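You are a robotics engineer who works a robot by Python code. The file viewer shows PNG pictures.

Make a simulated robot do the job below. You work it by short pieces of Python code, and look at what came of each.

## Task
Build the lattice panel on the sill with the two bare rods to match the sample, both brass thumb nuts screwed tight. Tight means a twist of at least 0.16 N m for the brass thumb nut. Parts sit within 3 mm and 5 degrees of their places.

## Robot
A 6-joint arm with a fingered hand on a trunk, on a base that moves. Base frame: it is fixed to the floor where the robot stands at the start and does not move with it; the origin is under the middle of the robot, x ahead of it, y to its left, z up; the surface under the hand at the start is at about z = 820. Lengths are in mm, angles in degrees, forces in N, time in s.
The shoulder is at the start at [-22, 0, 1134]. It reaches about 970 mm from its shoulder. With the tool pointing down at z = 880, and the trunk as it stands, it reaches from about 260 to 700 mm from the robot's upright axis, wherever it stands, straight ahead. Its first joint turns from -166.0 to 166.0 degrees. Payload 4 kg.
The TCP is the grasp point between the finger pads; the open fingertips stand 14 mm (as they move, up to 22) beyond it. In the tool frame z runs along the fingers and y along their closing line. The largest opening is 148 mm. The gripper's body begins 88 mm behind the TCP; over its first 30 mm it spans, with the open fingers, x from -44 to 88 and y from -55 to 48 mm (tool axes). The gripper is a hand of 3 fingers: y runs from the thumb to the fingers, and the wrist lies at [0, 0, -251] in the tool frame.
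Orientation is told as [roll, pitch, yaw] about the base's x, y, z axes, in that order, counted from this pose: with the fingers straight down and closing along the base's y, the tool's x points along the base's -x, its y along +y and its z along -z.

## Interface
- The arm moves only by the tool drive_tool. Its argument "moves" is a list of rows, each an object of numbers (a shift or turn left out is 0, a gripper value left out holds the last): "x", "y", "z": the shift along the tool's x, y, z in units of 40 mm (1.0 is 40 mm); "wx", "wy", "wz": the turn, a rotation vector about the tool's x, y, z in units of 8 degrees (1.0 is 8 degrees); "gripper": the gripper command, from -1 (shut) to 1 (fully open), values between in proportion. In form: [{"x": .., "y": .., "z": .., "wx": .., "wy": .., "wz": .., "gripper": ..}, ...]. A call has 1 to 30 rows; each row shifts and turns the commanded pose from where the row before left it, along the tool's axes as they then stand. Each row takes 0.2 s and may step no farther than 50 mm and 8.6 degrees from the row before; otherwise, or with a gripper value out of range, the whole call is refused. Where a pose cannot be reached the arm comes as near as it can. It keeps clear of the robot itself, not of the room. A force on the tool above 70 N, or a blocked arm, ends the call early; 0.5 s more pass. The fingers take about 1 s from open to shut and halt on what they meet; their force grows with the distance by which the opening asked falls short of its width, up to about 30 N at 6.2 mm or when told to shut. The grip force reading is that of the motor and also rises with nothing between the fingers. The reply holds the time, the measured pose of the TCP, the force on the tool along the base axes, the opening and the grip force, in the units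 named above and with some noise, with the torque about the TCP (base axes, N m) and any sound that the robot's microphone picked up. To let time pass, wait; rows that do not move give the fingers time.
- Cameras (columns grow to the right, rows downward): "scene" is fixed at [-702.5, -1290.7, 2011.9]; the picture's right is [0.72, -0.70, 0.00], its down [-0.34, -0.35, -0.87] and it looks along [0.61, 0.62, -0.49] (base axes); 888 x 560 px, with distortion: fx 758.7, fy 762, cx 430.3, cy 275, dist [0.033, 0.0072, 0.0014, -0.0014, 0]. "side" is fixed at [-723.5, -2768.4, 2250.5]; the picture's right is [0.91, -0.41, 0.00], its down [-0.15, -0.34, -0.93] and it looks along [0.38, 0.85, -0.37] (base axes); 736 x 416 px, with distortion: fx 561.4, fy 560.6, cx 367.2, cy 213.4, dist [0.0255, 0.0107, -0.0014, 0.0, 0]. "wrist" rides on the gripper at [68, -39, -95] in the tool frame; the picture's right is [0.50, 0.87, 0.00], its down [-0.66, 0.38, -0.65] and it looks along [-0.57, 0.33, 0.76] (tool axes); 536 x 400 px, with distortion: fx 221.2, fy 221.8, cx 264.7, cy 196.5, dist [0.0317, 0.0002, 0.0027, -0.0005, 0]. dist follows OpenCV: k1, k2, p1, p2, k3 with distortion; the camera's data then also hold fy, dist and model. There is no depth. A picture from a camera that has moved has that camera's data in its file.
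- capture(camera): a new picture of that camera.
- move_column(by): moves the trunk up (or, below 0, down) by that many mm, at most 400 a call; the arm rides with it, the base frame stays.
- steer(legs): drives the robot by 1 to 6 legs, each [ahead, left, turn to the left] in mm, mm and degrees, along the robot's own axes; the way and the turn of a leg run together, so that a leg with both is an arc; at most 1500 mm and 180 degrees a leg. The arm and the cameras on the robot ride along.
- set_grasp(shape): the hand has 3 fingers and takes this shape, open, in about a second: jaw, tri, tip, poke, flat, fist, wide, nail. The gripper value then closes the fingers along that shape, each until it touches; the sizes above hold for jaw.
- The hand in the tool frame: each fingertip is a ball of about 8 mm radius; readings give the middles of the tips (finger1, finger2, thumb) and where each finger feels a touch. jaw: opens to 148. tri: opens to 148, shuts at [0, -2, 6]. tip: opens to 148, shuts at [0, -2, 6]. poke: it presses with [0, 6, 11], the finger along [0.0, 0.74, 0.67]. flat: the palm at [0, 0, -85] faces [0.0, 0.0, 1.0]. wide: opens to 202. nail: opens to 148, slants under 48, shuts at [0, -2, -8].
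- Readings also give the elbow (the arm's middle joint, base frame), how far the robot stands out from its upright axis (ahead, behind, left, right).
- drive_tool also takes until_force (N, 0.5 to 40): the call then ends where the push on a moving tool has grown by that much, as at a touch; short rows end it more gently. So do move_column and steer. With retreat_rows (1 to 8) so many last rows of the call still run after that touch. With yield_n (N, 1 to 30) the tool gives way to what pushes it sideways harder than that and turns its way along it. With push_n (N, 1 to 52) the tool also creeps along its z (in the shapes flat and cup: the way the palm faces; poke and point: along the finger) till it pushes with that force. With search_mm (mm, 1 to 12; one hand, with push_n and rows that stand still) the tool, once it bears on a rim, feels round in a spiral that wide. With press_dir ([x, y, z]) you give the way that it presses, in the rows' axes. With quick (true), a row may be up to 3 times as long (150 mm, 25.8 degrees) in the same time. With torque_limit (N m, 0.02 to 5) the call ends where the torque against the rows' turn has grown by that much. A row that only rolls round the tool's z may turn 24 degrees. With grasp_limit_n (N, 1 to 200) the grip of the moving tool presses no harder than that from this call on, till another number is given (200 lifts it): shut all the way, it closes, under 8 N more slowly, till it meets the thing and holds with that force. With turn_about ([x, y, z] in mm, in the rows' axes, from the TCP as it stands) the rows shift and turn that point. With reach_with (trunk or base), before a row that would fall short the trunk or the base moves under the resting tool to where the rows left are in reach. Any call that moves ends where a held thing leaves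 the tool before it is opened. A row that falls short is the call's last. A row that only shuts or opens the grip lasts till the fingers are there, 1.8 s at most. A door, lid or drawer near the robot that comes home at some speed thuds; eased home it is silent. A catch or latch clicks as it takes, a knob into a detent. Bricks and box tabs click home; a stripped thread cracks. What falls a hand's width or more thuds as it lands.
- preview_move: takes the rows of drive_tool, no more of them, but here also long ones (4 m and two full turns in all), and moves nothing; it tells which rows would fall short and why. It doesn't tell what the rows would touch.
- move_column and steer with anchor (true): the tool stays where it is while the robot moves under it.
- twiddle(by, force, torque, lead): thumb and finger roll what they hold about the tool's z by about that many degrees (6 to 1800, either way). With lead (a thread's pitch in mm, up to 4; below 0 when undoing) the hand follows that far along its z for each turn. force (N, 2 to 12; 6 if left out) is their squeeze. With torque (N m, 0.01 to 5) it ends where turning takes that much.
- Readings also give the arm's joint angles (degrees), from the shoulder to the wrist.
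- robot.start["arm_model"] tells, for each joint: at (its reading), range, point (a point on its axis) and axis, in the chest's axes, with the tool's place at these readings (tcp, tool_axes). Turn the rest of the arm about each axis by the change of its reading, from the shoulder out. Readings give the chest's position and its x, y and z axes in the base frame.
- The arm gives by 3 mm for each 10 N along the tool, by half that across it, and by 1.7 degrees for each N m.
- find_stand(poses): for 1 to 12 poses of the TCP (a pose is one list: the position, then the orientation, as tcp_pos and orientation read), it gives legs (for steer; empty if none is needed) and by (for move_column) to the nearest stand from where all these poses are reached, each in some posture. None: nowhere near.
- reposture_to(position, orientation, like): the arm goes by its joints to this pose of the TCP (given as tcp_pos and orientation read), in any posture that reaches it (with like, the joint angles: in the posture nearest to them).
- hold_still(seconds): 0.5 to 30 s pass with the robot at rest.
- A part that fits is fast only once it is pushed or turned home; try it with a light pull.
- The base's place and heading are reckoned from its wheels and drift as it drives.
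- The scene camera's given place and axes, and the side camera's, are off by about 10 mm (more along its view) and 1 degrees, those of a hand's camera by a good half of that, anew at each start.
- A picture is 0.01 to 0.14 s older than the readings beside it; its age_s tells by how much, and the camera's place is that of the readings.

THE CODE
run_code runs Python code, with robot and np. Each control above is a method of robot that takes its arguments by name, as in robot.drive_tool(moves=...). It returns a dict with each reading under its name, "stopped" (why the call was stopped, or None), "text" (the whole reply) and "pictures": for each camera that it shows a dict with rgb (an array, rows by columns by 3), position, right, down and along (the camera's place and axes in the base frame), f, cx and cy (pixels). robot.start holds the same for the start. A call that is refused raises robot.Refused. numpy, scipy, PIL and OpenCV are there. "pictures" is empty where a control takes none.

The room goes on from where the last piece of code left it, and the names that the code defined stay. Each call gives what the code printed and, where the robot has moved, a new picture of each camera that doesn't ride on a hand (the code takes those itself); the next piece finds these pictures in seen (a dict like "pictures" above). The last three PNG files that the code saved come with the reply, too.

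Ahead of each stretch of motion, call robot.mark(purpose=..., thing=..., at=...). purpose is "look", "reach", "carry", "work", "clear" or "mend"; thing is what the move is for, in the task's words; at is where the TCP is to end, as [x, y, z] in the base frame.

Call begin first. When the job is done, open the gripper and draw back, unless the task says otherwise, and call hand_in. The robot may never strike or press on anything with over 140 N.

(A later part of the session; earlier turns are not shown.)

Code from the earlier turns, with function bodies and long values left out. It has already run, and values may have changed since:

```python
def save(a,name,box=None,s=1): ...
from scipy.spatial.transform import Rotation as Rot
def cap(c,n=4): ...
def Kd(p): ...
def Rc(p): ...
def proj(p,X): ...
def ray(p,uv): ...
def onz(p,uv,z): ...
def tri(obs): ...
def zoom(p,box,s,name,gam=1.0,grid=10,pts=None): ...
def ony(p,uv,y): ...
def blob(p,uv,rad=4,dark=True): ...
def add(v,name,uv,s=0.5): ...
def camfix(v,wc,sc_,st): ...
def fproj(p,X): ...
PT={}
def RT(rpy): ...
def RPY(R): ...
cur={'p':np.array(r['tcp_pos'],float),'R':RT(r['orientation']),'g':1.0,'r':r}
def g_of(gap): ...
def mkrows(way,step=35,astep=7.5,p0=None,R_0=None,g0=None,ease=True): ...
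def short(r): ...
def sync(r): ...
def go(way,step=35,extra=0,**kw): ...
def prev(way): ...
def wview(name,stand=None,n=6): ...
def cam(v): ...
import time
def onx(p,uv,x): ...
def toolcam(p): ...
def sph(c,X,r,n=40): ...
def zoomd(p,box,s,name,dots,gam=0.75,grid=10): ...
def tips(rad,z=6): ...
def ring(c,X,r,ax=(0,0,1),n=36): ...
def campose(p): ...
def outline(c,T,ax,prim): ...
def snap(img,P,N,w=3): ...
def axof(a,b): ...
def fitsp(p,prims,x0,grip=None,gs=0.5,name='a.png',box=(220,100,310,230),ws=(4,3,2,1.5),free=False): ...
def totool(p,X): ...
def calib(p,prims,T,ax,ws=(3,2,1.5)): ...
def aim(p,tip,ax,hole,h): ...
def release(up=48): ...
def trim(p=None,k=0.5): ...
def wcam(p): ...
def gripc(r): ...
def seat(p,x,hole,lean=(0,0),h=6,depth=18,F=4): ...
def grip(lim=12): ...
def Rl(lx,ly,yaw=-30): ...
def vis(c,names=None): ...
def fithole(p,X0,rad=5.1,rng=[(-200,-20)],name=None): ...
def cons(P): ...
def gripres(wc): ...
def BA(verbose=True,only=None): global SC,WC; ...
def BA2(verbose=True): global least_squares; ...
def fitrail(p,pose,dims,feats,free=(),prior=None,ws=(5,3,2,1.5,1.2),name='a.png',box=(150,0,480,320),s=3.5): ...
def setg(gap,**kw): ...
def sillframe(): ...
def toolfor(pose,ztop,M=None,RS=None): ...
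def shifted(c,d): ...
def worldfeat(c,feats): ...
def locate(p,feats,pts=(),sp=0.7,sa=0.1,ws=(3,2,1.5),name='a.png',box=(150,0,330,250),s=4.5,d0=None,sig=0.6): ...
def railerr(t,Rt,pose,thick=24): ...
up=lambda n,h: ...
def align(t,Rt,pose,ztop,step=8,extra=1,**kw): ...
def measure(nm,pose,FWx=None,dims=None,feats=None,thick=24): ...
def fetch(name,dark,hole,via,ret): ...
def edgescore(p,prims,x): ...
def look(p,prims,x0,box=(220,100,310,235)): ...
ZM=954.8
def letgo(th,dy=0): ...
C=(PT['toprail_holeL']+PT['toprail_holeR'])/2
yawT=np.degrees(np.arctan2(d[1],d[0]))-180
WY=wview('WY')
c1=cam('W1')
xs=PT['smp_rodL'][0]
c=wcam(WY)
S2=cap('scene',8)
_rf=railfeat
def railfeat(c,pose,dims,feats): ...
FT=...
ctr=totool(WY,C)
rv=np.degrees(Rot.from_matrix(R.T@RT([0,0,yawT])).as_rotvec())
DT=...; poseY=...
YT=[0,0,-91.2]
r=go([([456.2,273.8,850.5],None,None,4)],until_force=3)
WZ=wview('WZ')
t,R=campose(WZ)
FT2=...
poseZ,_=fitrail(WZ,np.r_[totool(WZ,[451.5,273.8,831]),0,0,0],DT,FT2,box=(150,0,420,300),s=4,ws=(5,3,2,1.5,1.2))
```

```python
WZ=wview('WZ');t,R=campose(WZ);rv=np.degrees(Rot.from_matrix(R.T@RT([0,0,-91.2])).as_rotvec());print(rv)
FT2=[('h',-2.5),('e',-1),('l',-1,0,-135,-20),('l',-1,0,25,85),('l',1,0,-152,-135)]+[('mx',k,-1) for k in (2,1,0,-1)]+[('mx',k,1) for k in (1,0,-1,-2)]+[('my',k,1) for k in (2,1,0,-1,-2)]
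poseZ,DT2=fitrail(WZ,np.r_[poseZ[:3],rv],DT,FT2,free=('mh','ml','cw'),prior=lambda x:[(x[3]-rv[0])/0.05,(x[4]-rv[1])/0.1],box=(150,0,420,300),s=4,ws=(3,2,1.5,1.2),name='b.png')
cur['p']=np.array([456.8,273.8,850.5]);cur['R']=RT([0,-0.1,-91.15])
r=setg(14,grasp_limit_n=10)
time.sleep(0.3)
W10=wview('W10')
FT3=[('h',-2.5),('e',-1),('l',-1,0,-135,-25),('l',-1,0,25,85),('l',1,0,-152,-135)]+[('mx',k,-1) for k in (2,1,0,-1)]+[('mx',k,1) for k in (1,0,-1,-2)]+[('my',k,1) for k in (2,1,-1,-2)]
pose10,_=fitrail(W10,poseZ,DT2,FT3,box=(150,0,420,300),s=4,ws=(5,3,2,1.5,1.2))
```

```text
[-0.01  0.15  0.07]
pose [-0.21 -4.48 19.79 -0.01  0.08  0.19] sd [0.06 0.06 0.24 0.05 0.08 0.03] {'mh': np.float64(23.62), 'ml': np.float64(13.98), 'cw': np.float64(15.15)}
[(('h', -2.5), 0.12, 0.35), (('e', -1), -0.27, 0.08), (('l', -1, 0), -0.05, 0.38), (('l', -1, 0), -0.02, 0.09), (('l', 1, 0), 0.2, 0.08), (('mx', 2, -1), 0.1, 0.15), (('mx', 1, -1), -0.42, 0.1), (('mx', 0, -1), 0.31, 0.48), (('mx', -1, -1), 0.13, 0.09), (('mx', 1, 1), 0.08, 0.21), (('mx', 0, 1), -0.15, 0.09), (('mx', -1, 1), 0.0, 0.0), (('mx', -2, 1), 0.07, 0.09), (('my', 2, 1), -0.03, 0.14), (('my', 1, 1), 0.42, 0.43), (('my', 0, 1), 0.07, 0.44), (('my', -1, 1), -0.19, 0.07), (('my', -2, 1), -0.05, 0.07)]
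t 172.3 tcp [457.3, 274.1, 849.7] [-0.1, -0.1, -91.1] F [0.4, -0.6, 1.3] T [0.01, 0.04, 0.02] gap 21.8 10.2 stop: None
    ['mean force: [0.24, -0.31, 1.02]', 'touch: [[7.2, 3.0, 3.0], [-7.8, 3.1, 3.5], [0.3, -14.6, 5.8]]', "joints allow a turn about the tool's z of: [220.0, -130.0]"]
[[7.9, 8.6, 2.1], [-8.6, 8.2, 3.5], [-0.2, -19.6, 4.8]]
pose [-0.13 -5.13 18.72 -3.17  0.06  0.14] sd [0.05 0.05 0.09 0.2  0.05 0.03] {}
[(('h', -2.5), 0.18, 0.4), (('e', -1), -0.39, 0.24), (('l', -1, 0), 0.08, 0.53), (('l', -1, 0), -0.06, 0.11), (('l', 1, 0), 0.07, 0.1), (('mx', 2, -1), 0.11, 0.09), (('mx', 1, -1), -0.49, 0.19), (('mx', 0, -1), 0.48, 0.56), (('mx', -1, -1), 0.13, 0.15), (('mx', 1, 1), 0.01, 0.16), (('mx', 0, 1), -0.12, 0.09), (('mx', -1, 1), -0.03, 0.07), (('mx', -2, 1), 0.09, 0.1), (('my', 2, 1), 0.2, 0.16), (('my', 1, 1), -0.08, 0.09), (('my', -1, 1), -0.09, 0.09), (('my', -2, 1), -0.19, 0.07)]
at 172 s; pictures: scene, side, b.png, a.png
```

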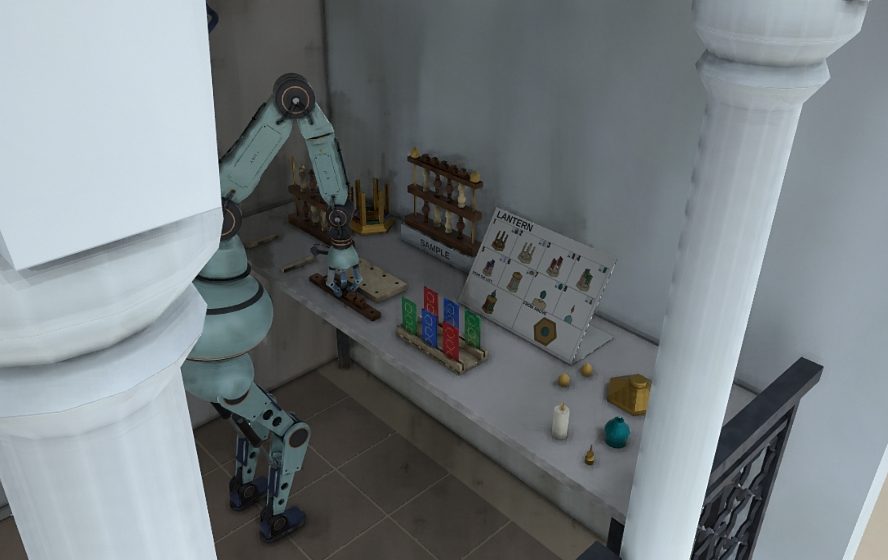

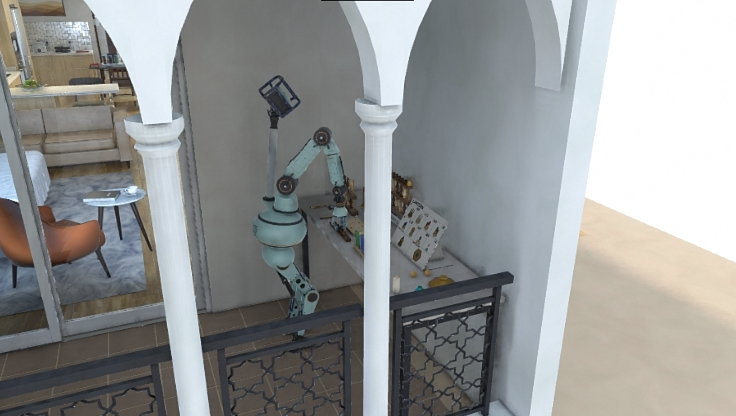

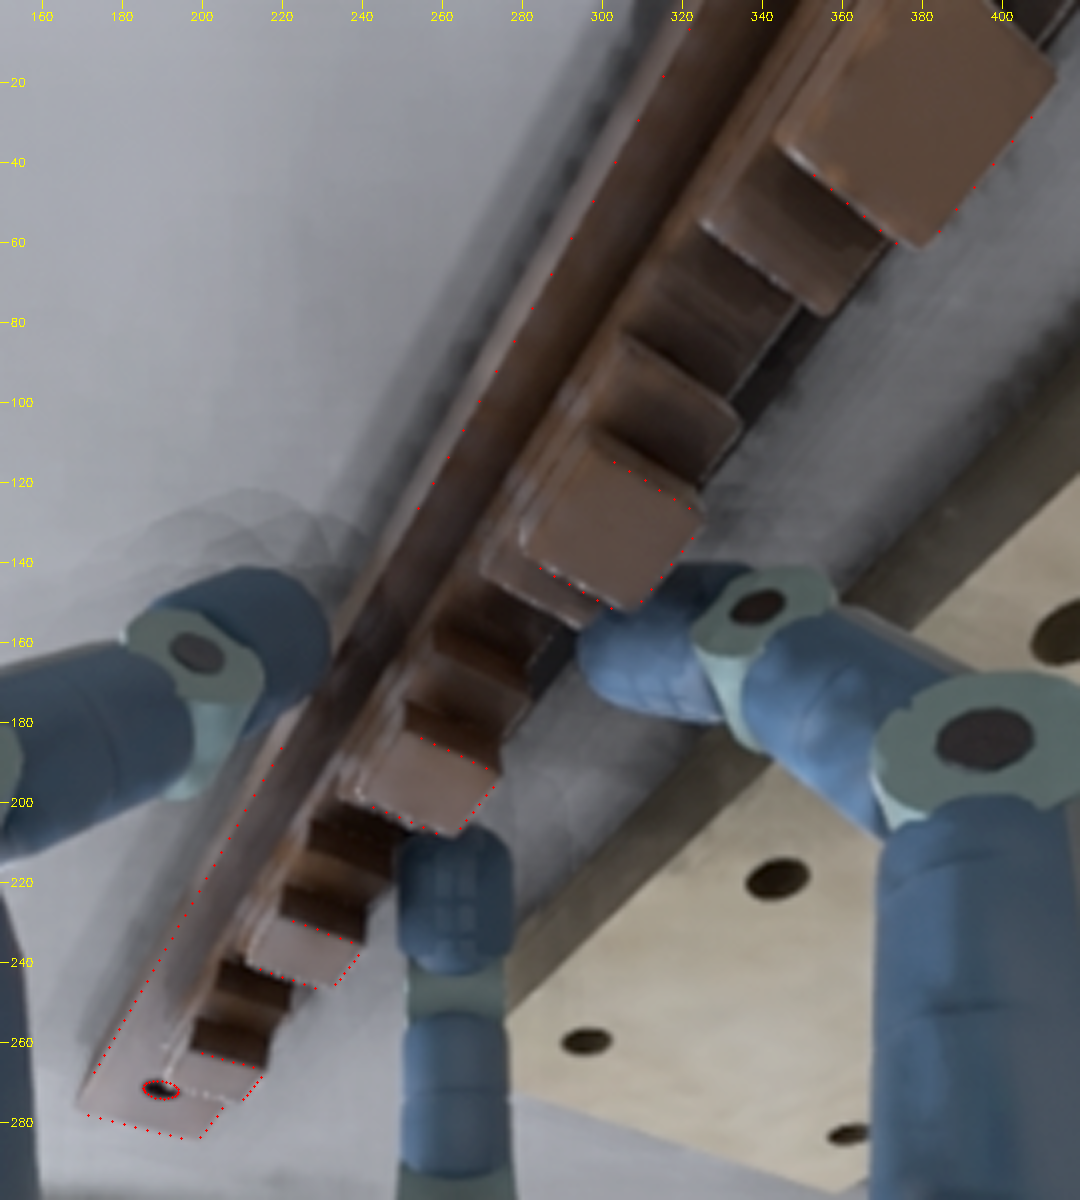

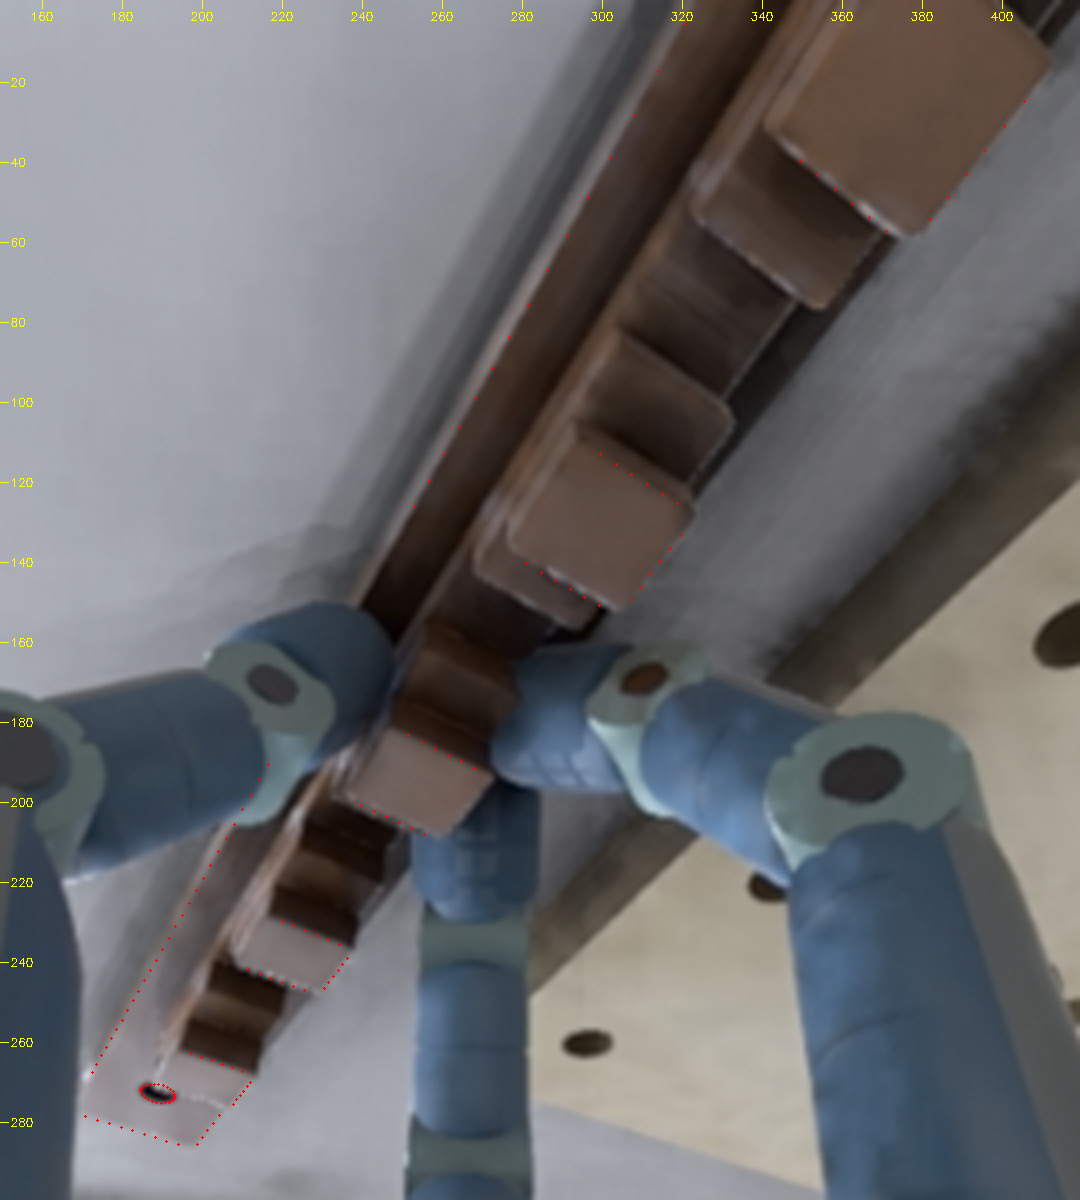

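```python
p=cur['p'].copy()
robot.mark(purpose='carry',thing='top rail',at=[659,656,1073])
r=go([(p+[0,0,10],None,None,5),(p+[0,0,36],None,None,13)]);print(r['fingertips'])
W11=wview('W11');pose11,_=fitrail(W11,pose10,DT2,FT3,ws=(5,3,2,1.5,1.2),name='b.png',box=(150,0,420,300),s=3)
assert abs(pose11[2]-pose10[2])<2.5 and r['finger_force']>5
Pn,Rn=toolfor(pose11,1068+8+14.5);print(Pn,RPY(Rn))
r=go([([465,310,960],None,None,30),([505,450,1070],None,None,42),([580,610,1122],Rn,None,42),(Pn+[-22,-6,8],None,None,28),(Pn,None,None,10)],extra=1);print(r['fingertips'])
time.sleep(0.3)
W12=wview('W12');pose12,_=fitrail(W12,pose11,DT2,FT3,ws=(5,3,2,1.5,1.2),box=(150,0,420,300),s=4)
zoom(W12,(0,0,536,400),2.3,'c.png',0.7,grid=50,pts=vis(cam('W12')))
```

```text
t 173.5 tcp [457.1, 273.7, 887.9] [0.0, -0.1, -91.1] F [-0.2, 0.4, -0.9] T [-0.04, 0.0, -0.03] gap 21.2 9.6 stop: None
    ['touch: [[7.1, 3.2, 2.4], [-6.5, 3.7, 4.3], [-1.0, -14.0, 4.9]]', "joints allow a turn about the tool's z of: [210.0, -130.0]"]
[[7.9, 8.6, 2.1], [-7.4, 8.8, 3.0], [-0.4, -19.2, 5.6]]
pose [ 0.06 -5.3  18.92 -4.4   0.38  0.18] sd [0.04 0.05 0.09 0.2  0.05 0.03] {}
[(('h', -2.5), 0.19, 0.33), (('e', -1), -0.1, 0.1), (('l', -1, 0), -0.28, 0.57), (('l', -1, 0), 0.01, 0.13), (('l', 1, 0), 0.44, 0.08), (('mx', 2, -1), 0.02, 0.08), (('mx', 1, -1), -0.45, 0.15), (('mx', 0, -1), 0.7, 0.34), (('mx', -1, -1), 0.09, 0.1), (('mx', 1, 1), 0.23, 0.12), (('mx', 0, 1), -0.16, 0.08), (('mx', -1, 1), -0.14, 0.09), (('mx', -2, 1), -0.01, 0.0), (('my', 2, 1), -0.03, 0.14), (('my', 1, 1), 0.08, 0.09), (('my', -1, 1), -0.05, 0.09), (('my', -2, 1), 0.35, 0.61)]
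[ 660.93  656.27 1108.96] [ -4.4   -0.37 -90.99]
t 177.7 tcp [659.7, 656.1, 1110.4] [-4.6, -0.2, -91.3] F [-0.6, 0.6, -1.7] T [-0.01, -0.01, 0.01] gap 21.1 10.1 stop: None
    ['touch: [[5.8, 2.5, 2.8], [-5.9, 2.3, 4.3], [-0.5, -13.5, 5.3]]', "joints allow a turn about the tool's z of: [140.0, -190.0]"]
[[7.3, 7.9, 2.3], [-6.5, 8.5, 2.5], [-0.4, -19.2, 5.6]]
pose [ 0.12 -5.1  19.06 -4.78  0.36  0.06] sd [0.05 0.04 0.09 0.21 0.05 0.03] {}
[(('h', -2.5), 0.13, 0.31), (('e', -1), -0.36, 0.38), (('l', -1, 0), -0.13, 0.42), (('l', -1, 0), -0.06, 0.09), (('l', 1, 0), 0.16, 0.15), (('mx', 2, -1), 0.21, 0.07), (('mx', 1, -1), -0.3, 0.09), (('mx', 0, -1), 0.2, 0.45), (('mx', -1, -1), 0.16, 0.15), (('mx', 1, 1), -0.64, 0.64), (('mx', 0, 1), -0.04, 0.15), (('mx', -1, 1), 0.06, 0.07), (('mx', -2, 1), 0.19, 0.08), (('my', 2, 1), 0.11, 0.09), (('my', 1, 1), 0.02, 0.16), (('my', -1, 1), -0.03, 0.18), (('my', -2, 1), -0.13, 0.52)]
at 178 s; pictures: scene, side, b.png, a.png, c.png
```

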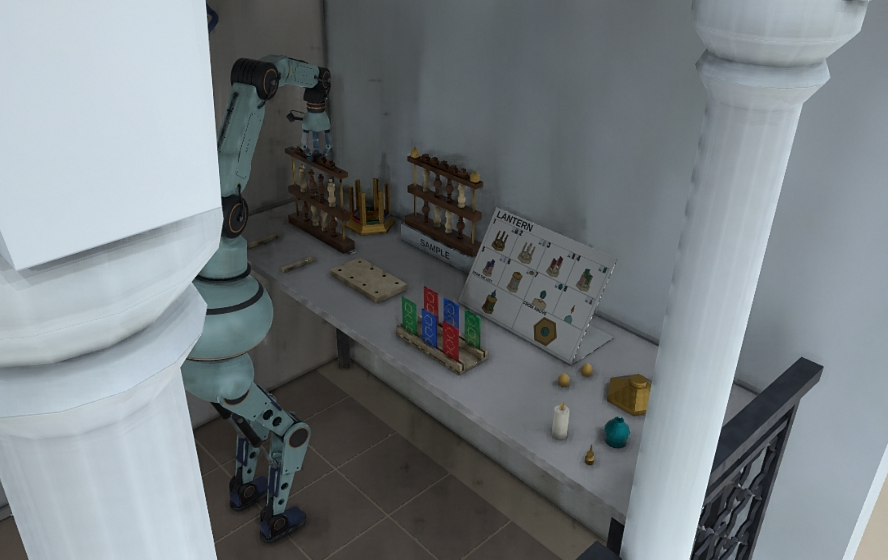

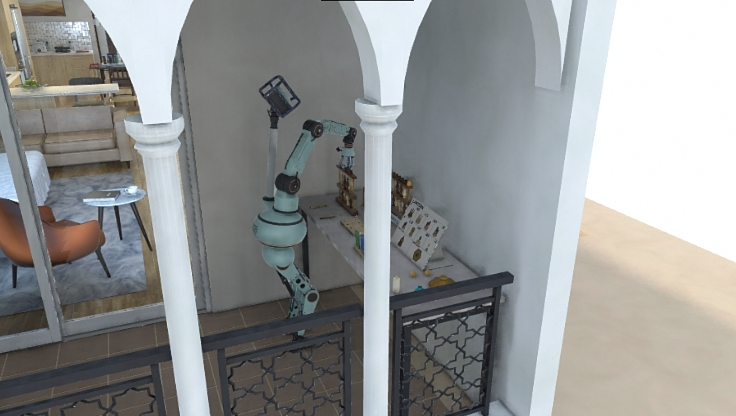

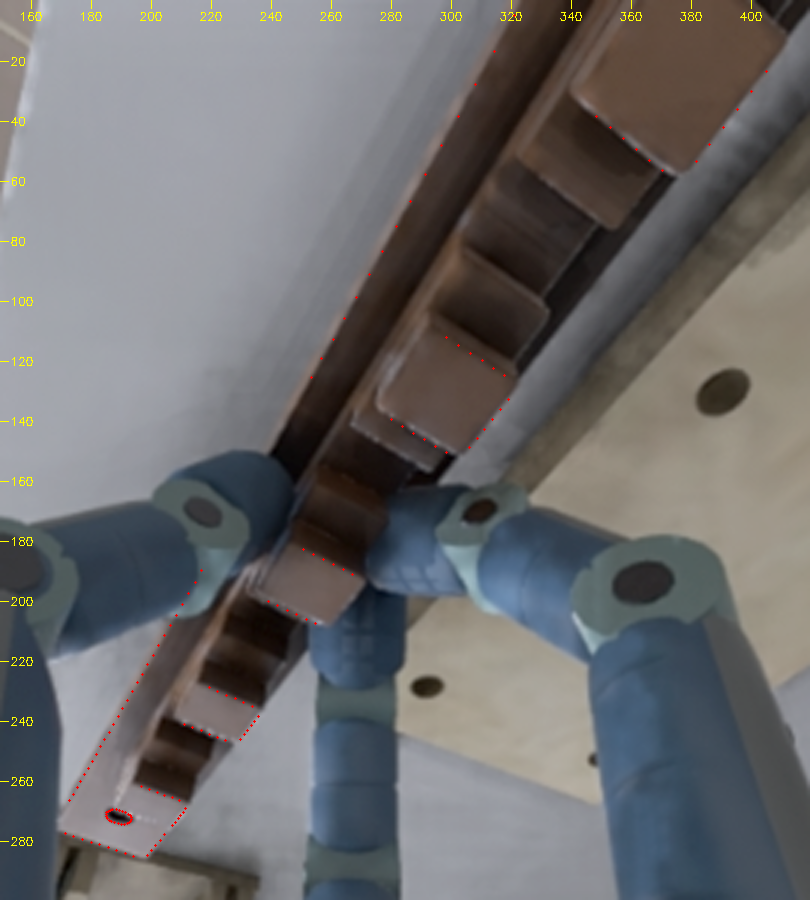

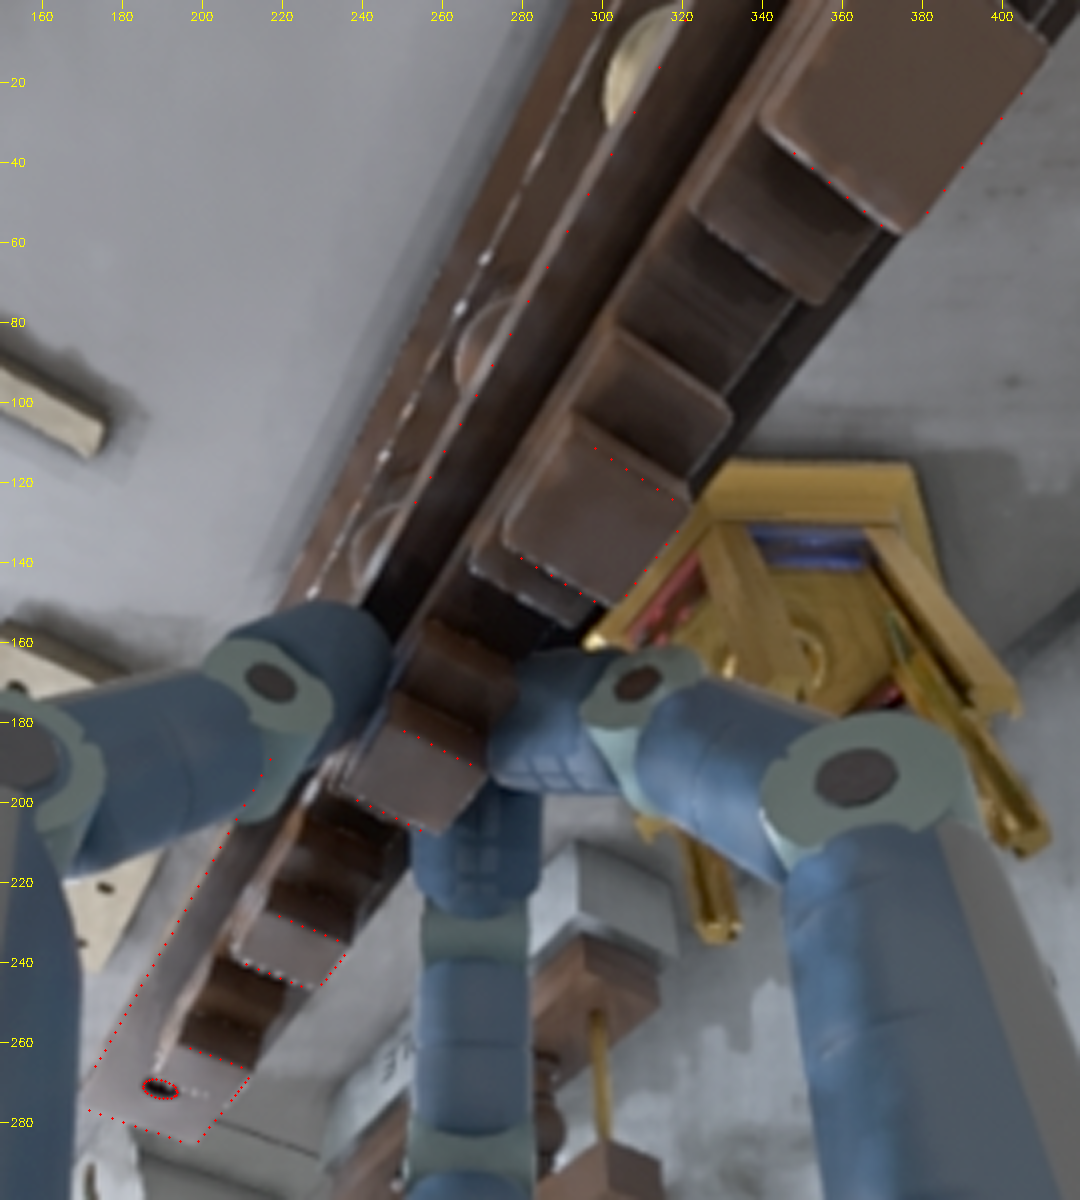

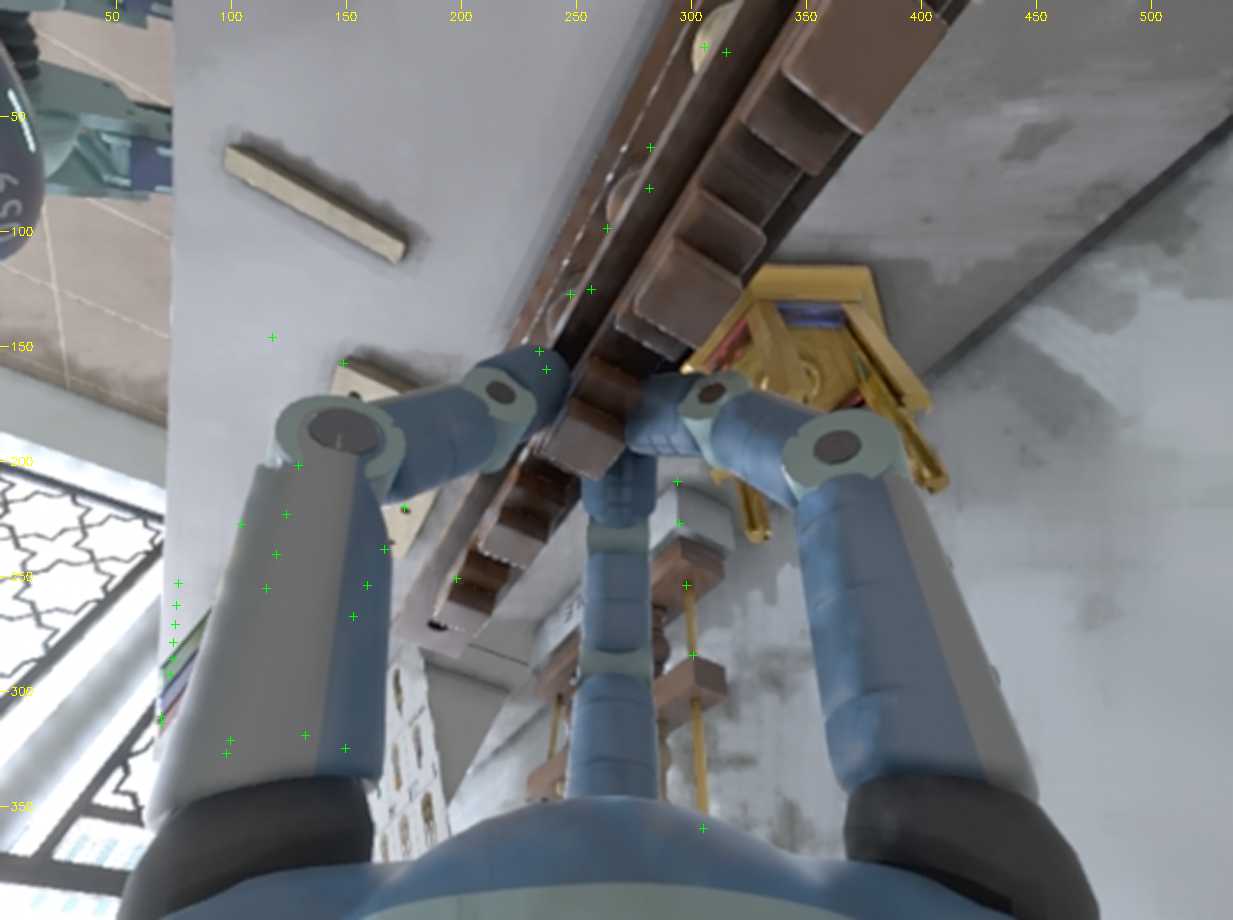

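```python
W12=wview('W12');pose12,_=fitrail(W12,pose12,DT2,FT3,ws=(2,1.5,1.2),name=None)
FW3=[('edge',-25,0,-90,85),('edge',-16,-(ZM-0.4-845.6),-50,85),('s',up('m2',42),13.9,[(140,255)]),('s',up('m3',42),13.9,[(150,255)]),('s',up('m1',61.5),12.3,[(145,260)])]
t12,R12=locate(W12,FW3,box=(210,0,330,170),s=7)
print(t12,RPY(R12),campose(W12)[0],RPY(campose(W12)[1]),cur['p'],RPY(cur['R']));railerr(t12,R12,pose12,14.5)
```

```text
pose [ 0.11 -5.09 19.07 -4.79  0.35  0.06] sd [0.05 0.05 0.09 0.2  0.05 0.03] {}
[(('h', -2.5), 0.13, 0.3), (('e', -1), -0.34, 0.4), (('l', -1, 0), -0.12, 0.41), (('l', -1, 0), -0.05, 0.15), (('l', 1, 0), 0.13, 0.16), (('mx', 2, -1), 0.21, 0.08), (('mx', 1, -1), -0.3, 0.09), (('mx', 0, -1), 0.19, 0.46), (('mx', -1, -1), 0.16, 0.15), (('mx', 1, 1), -0.65, 0.64), (('mx', 0, 1), -0.0, 0.14), (('mx', -1, 1), 0.06, 0.07), (('mx', -2, 1), 0.15, 0.09), (('my', 2, 1), 0.1, 0.1), (('my', 1, 1), 0.04, 0.16), (('my', -1, 1), -0.05, 0.1), (('my', -2, 1), -0.11, 0.45)]
cam shift [ 1.06  0.59 -0.83  0.08  0.06  0.05] sd [0.36 0.45 0.79 0.11 0.08 0.09]
[('edge', 35, 0.15, 0.17), ('edge', 27, 0.32, 0.08), ('s', 14, -0.91, 0.59), ('s', 14, -0.04, 0.62), ('s', 10, 0.33, 0.89)] []
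[ 661.75  656.9  1108.37] [ -4.59  -0.28 -91.15] [ 660.72  656.14 1109.33] [ -4.53  -0.35 -91.2 ] [ 660.93  656.27 1108.96] [ -4.4   -0.37 -90.99]
rodL_base hole bottom minus rod [1.09 0.76] z 1075.4
rodR_base hole bottom minus rod [0.92 0.72] z 1075.1
rail turn vs sill [-0.2   0.07  0.04]
at 178 s; pictures: a.png
```

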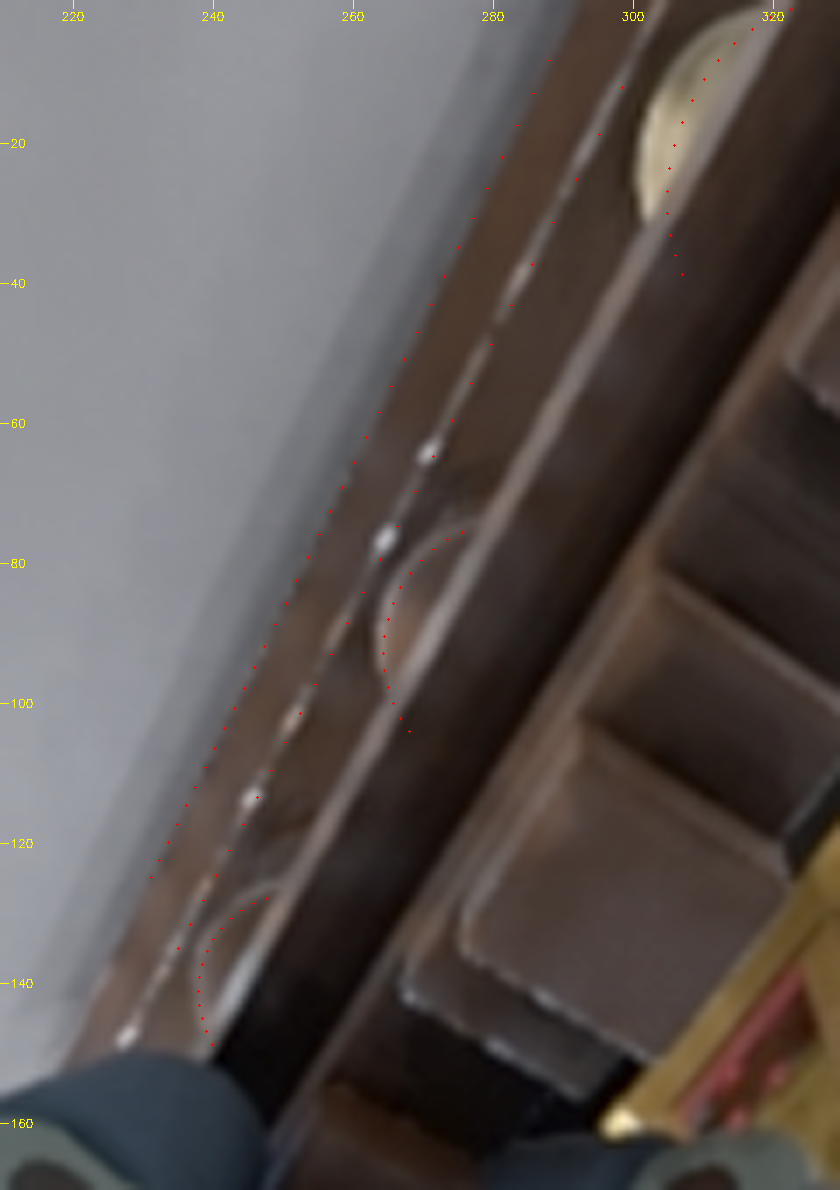

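```python
FW3=[('edge',-25,0,-90,85),('s',up('m2',42),14.2,[(150,255)]),('s',up('m3',42),14.2,[(160,255)]),('s',up('m1',23),12.4,[(165,265)])]
t12,R12=locate(W12,FW3,box=(210,0,330,170),s=7,ws=(2,1.5,1.2))
print(t12,RPY(R12));railerr(t12,R12,pose12,14.5)
t,R=campose(W12);railerr(t,R,pose12,14.5)
```

```text
cam shift [ 2.12  0.27 -0.14  0.03  0.14  0.02] sd [0.43 0.41 0.62 0.09 0.1  0.08]
[('edge', 35, 0.43, 0.18), ('s', 14, -0.12, 0.21), ('s', 12, -0.17, 0.36), ('s', 11, -0.07, 0.14)] []
[ 662.62  656.47 1109.08] [ -4.67  -0.33 -91.18]
rodL_base hole bottom minus rod [2.  0.3] z 1076.0
rodR_base hole bottom minus rod [1.66 0.26] z 1075.9
rail turn vs sill [-0.12  0.02  0.07]
rodL_base hole bottom minus rod [ 0.22 -0.04] z 1076.2
rodR_base hole bottom minus rod [-0.2  -0.07] z 1076.2
rail turn vs sill [-0.26 -0.01  0.09]
at 178 s; pictures: a.png
```

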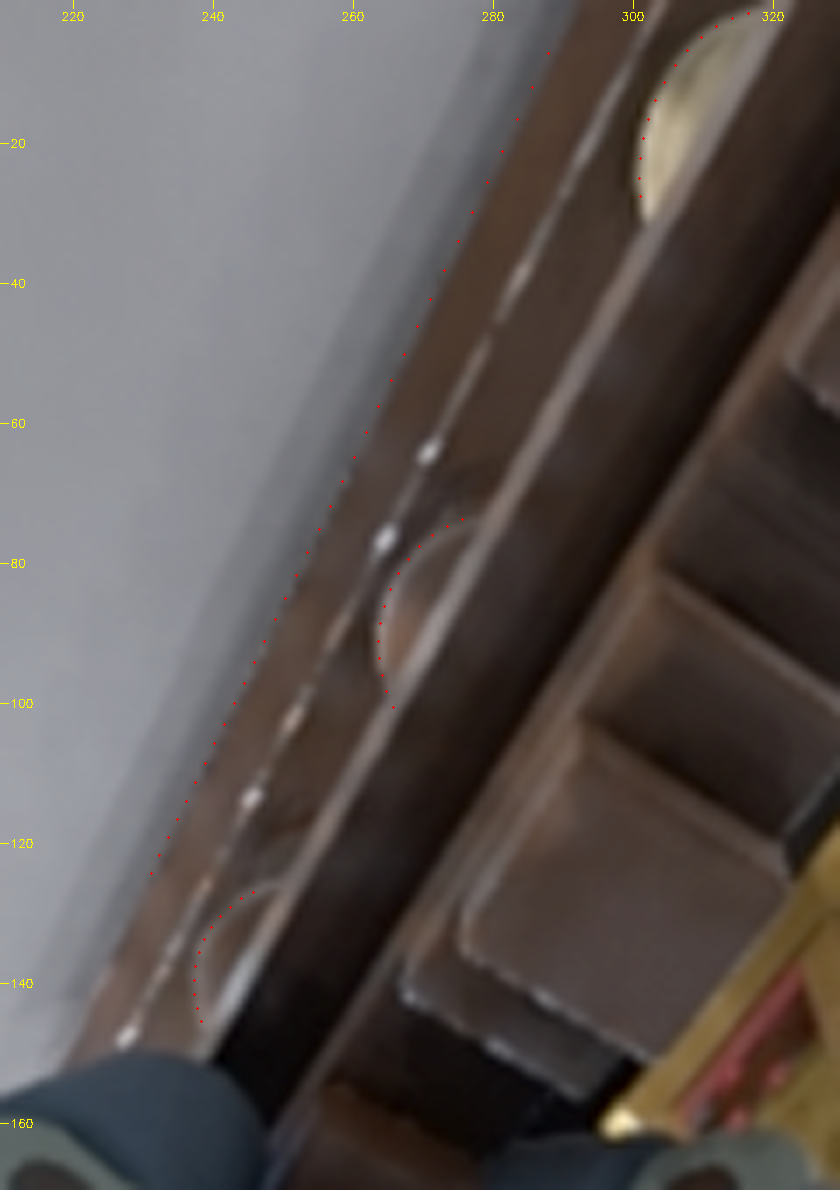

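```python
p0=cur['p']+[-1.1,-0.3,0];R12c=cur['R'].copy()
r=go([(p0+[0,0,-4],None,None,4),(p0+[0,0,-16],None,None,2.2)],until_force=2.5);print(r['fingertips'])
W13=wview('W13');pose13,_=fitrail(W13,pose12,DT2,FT3[1:],ws=(5,3,2,1.5,1.2),box=(150,0,420,300),s=4)
t,R=campose(W13);railerr(t,R,pose13,14.5)
```

```text
t 179.6 tcp [659.9, 655.9, 1093.1] [-4.5, -0.2, -91.3] F [-0.2, 1.0, -0.8] T [0.0, 0.01, -0.02] gap 21.1 9.7 stop: None
    ['touch: [[6.9, 2.7, 2.9], [-5.9, 2.9, 4.1], [-0.1, -13.7, 5.0]]', "joints allow a turn about the tool's z of: [140.0, -190.0]"]
[[7.3, 7.9, 2.3], [-6.5, 8.5, 2.5], [-0.4, -19.2, 5.6]]
pose [ 0.11 -5.09 19.08 -4.69  0.31  0.05] sd [0.05 0.05 0.09 0.2  0.06 0.03] {}
[(('e', -1), -0.18, 0.3), (('l', -1, 0), -0.03, 0.35), (('l', -1, 0), -0.04, 0.11), (('l', 1, 0), 0.14, 0.08), (('mx', 2, -1), 0.2, 0.11), (('mx', 1, -1), -0.19, 0.12), (('mx', 0, -1), 0.25, 0.44), (('mx', -1, -1), 0.22, 0.2), (('mx', 1, 1), -0.94, 0.09), (('mx', 0, 1), -0.02, 0.14), (('mx', -1, 1), 0.05, 0.07), (('mx', -2, 1), 0.08, 0.09), (('my', 2, 1), 0.14, 0.15), (('my', 1, 1), -0.01, 0.14), (('my', -1, 1), -0.1, 0.1), (('my', -2, 1), -0.14, 0.46)]
rodL_base hole bottom minus rod [ 0.28 -0.55] z 1059.4
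rodR_base hole bottom minus rod [ 0.01 -0.57] z 1060.0
rail turn vs sill [-0.14 -0.14  0.06]
at 180 s; pictures: scene, side, a.png
```

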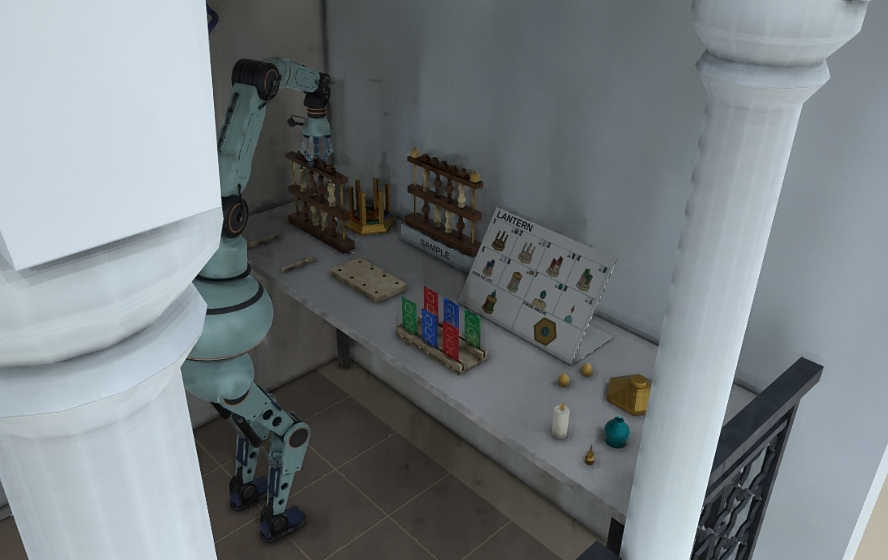

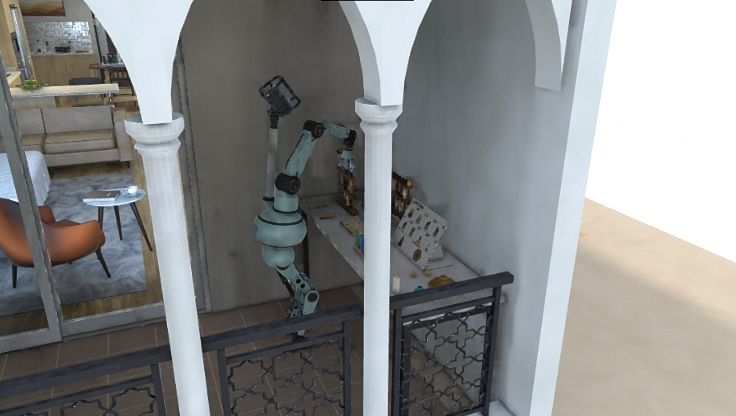

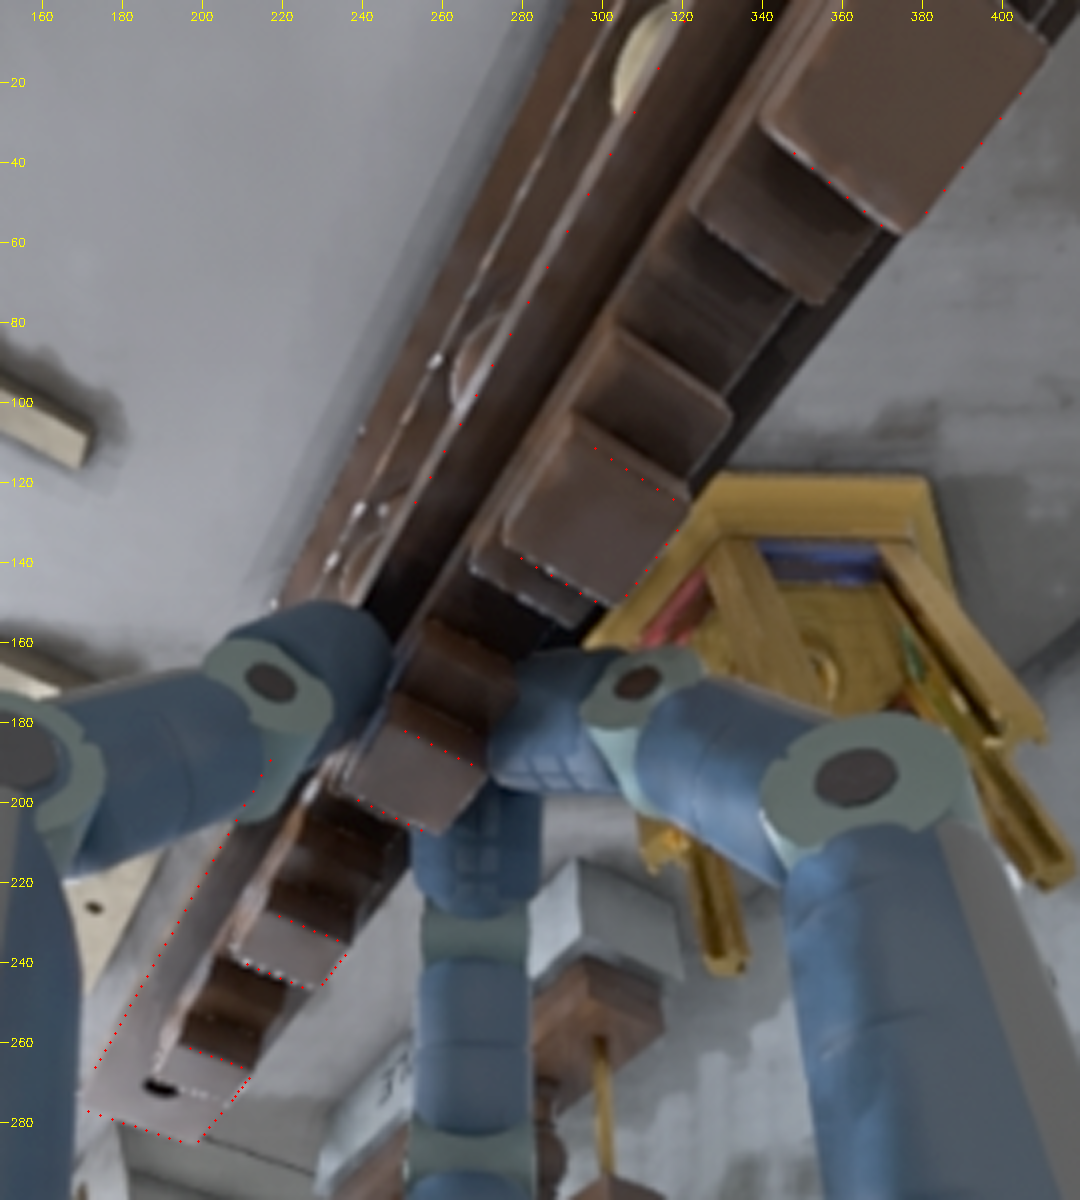

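```python
p0=cur['p'].copy()
r=go([(p0+[0,0.1,-26],None,None,2.2)],until_force=5);print(r['fingertips'])
W14=wview('W14');pose14,_=fitrail(W14,pose13,DT2,FT3[1:],ws=(5,3,2,1.5,1.2),box=(150,0,420,300),s=4)
t,R=campose(W14);railerr(t,R,pose14,14.5)
S2=cap('scene',8);zoom(S2,(275,130,365,260),8,'b.png',0.6)
```

```text
t 182.4 tcp [661.0, 656.0, 1072.8] [-4.5, -0.2, -91.3] F [-0.5, 0.9, 0.9] T [0.03, -0.03, -0.01] gap 21.1 10.5 stop: stopped in row 11: the force on the tool changed by as much as was asked; the commanded pose now lies on the row's line, as far along as the tool got
    ['touch: [[5.4, 2.3, 4.6], [-6.2, 2.8, 5.0], [0.4, -14.4, 5.1]]', "joints allow a turn about the tool's z of: [140.0, -190.0]", "stopped in row 11: the force on the tool changed by as much as was asked; the commanded pose now lies on the row's line, as far along as the tool got"]
[[7.3, 7.9, 2.3], [-6.5, 8.5, 2.5], [-0.4, -19.2, 5.6]]
pose [-0.02 -5.23 18.93 -3.79 -0.19  0.15] sd [0.05 0.05 0.09 0.21 0.06 0.03] {}
[(('e', -1), 0.15, 0.34), (('l', -1, 0), 0.02, 0.47), (('l', -1, 0), -0.09, 0.1), (('l', 1, 0), 0.0, 0.13), (('mx', 2, -1), 0.08, 0.15), (('mx', 1, -1), -0.05, 0.15), (('mx', 0, -1), 0.05, 0.31), (('mx', -1, -1), -0.02, 0.14), (('mx', 1, 1), -0.43, 0.63), (('mx', 0, 1), 0.19, 0.08), (('mx', -1, 1), 0.02, 0.0), (('mx', -2, 1), -0.19, 0.0), (('my', 2, 1), 0.17, 0.15), (('my', 1, 1), 0.09, 0.09), (('my', -1, 1), -0.32, 0.15), (('my', -2, 1), -0.19, 0.0)]
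rodL_base hole bottom minus rod [ 0.33 -1.7 ] z 1038.1
rodR_base hole bottom minus rod [-0.88 -1.71] z 1040.8
rail turn vs sill [ 0.82 -0.57  0.26]
at 182 s; pictures: scene, side, a.png, b.png
```

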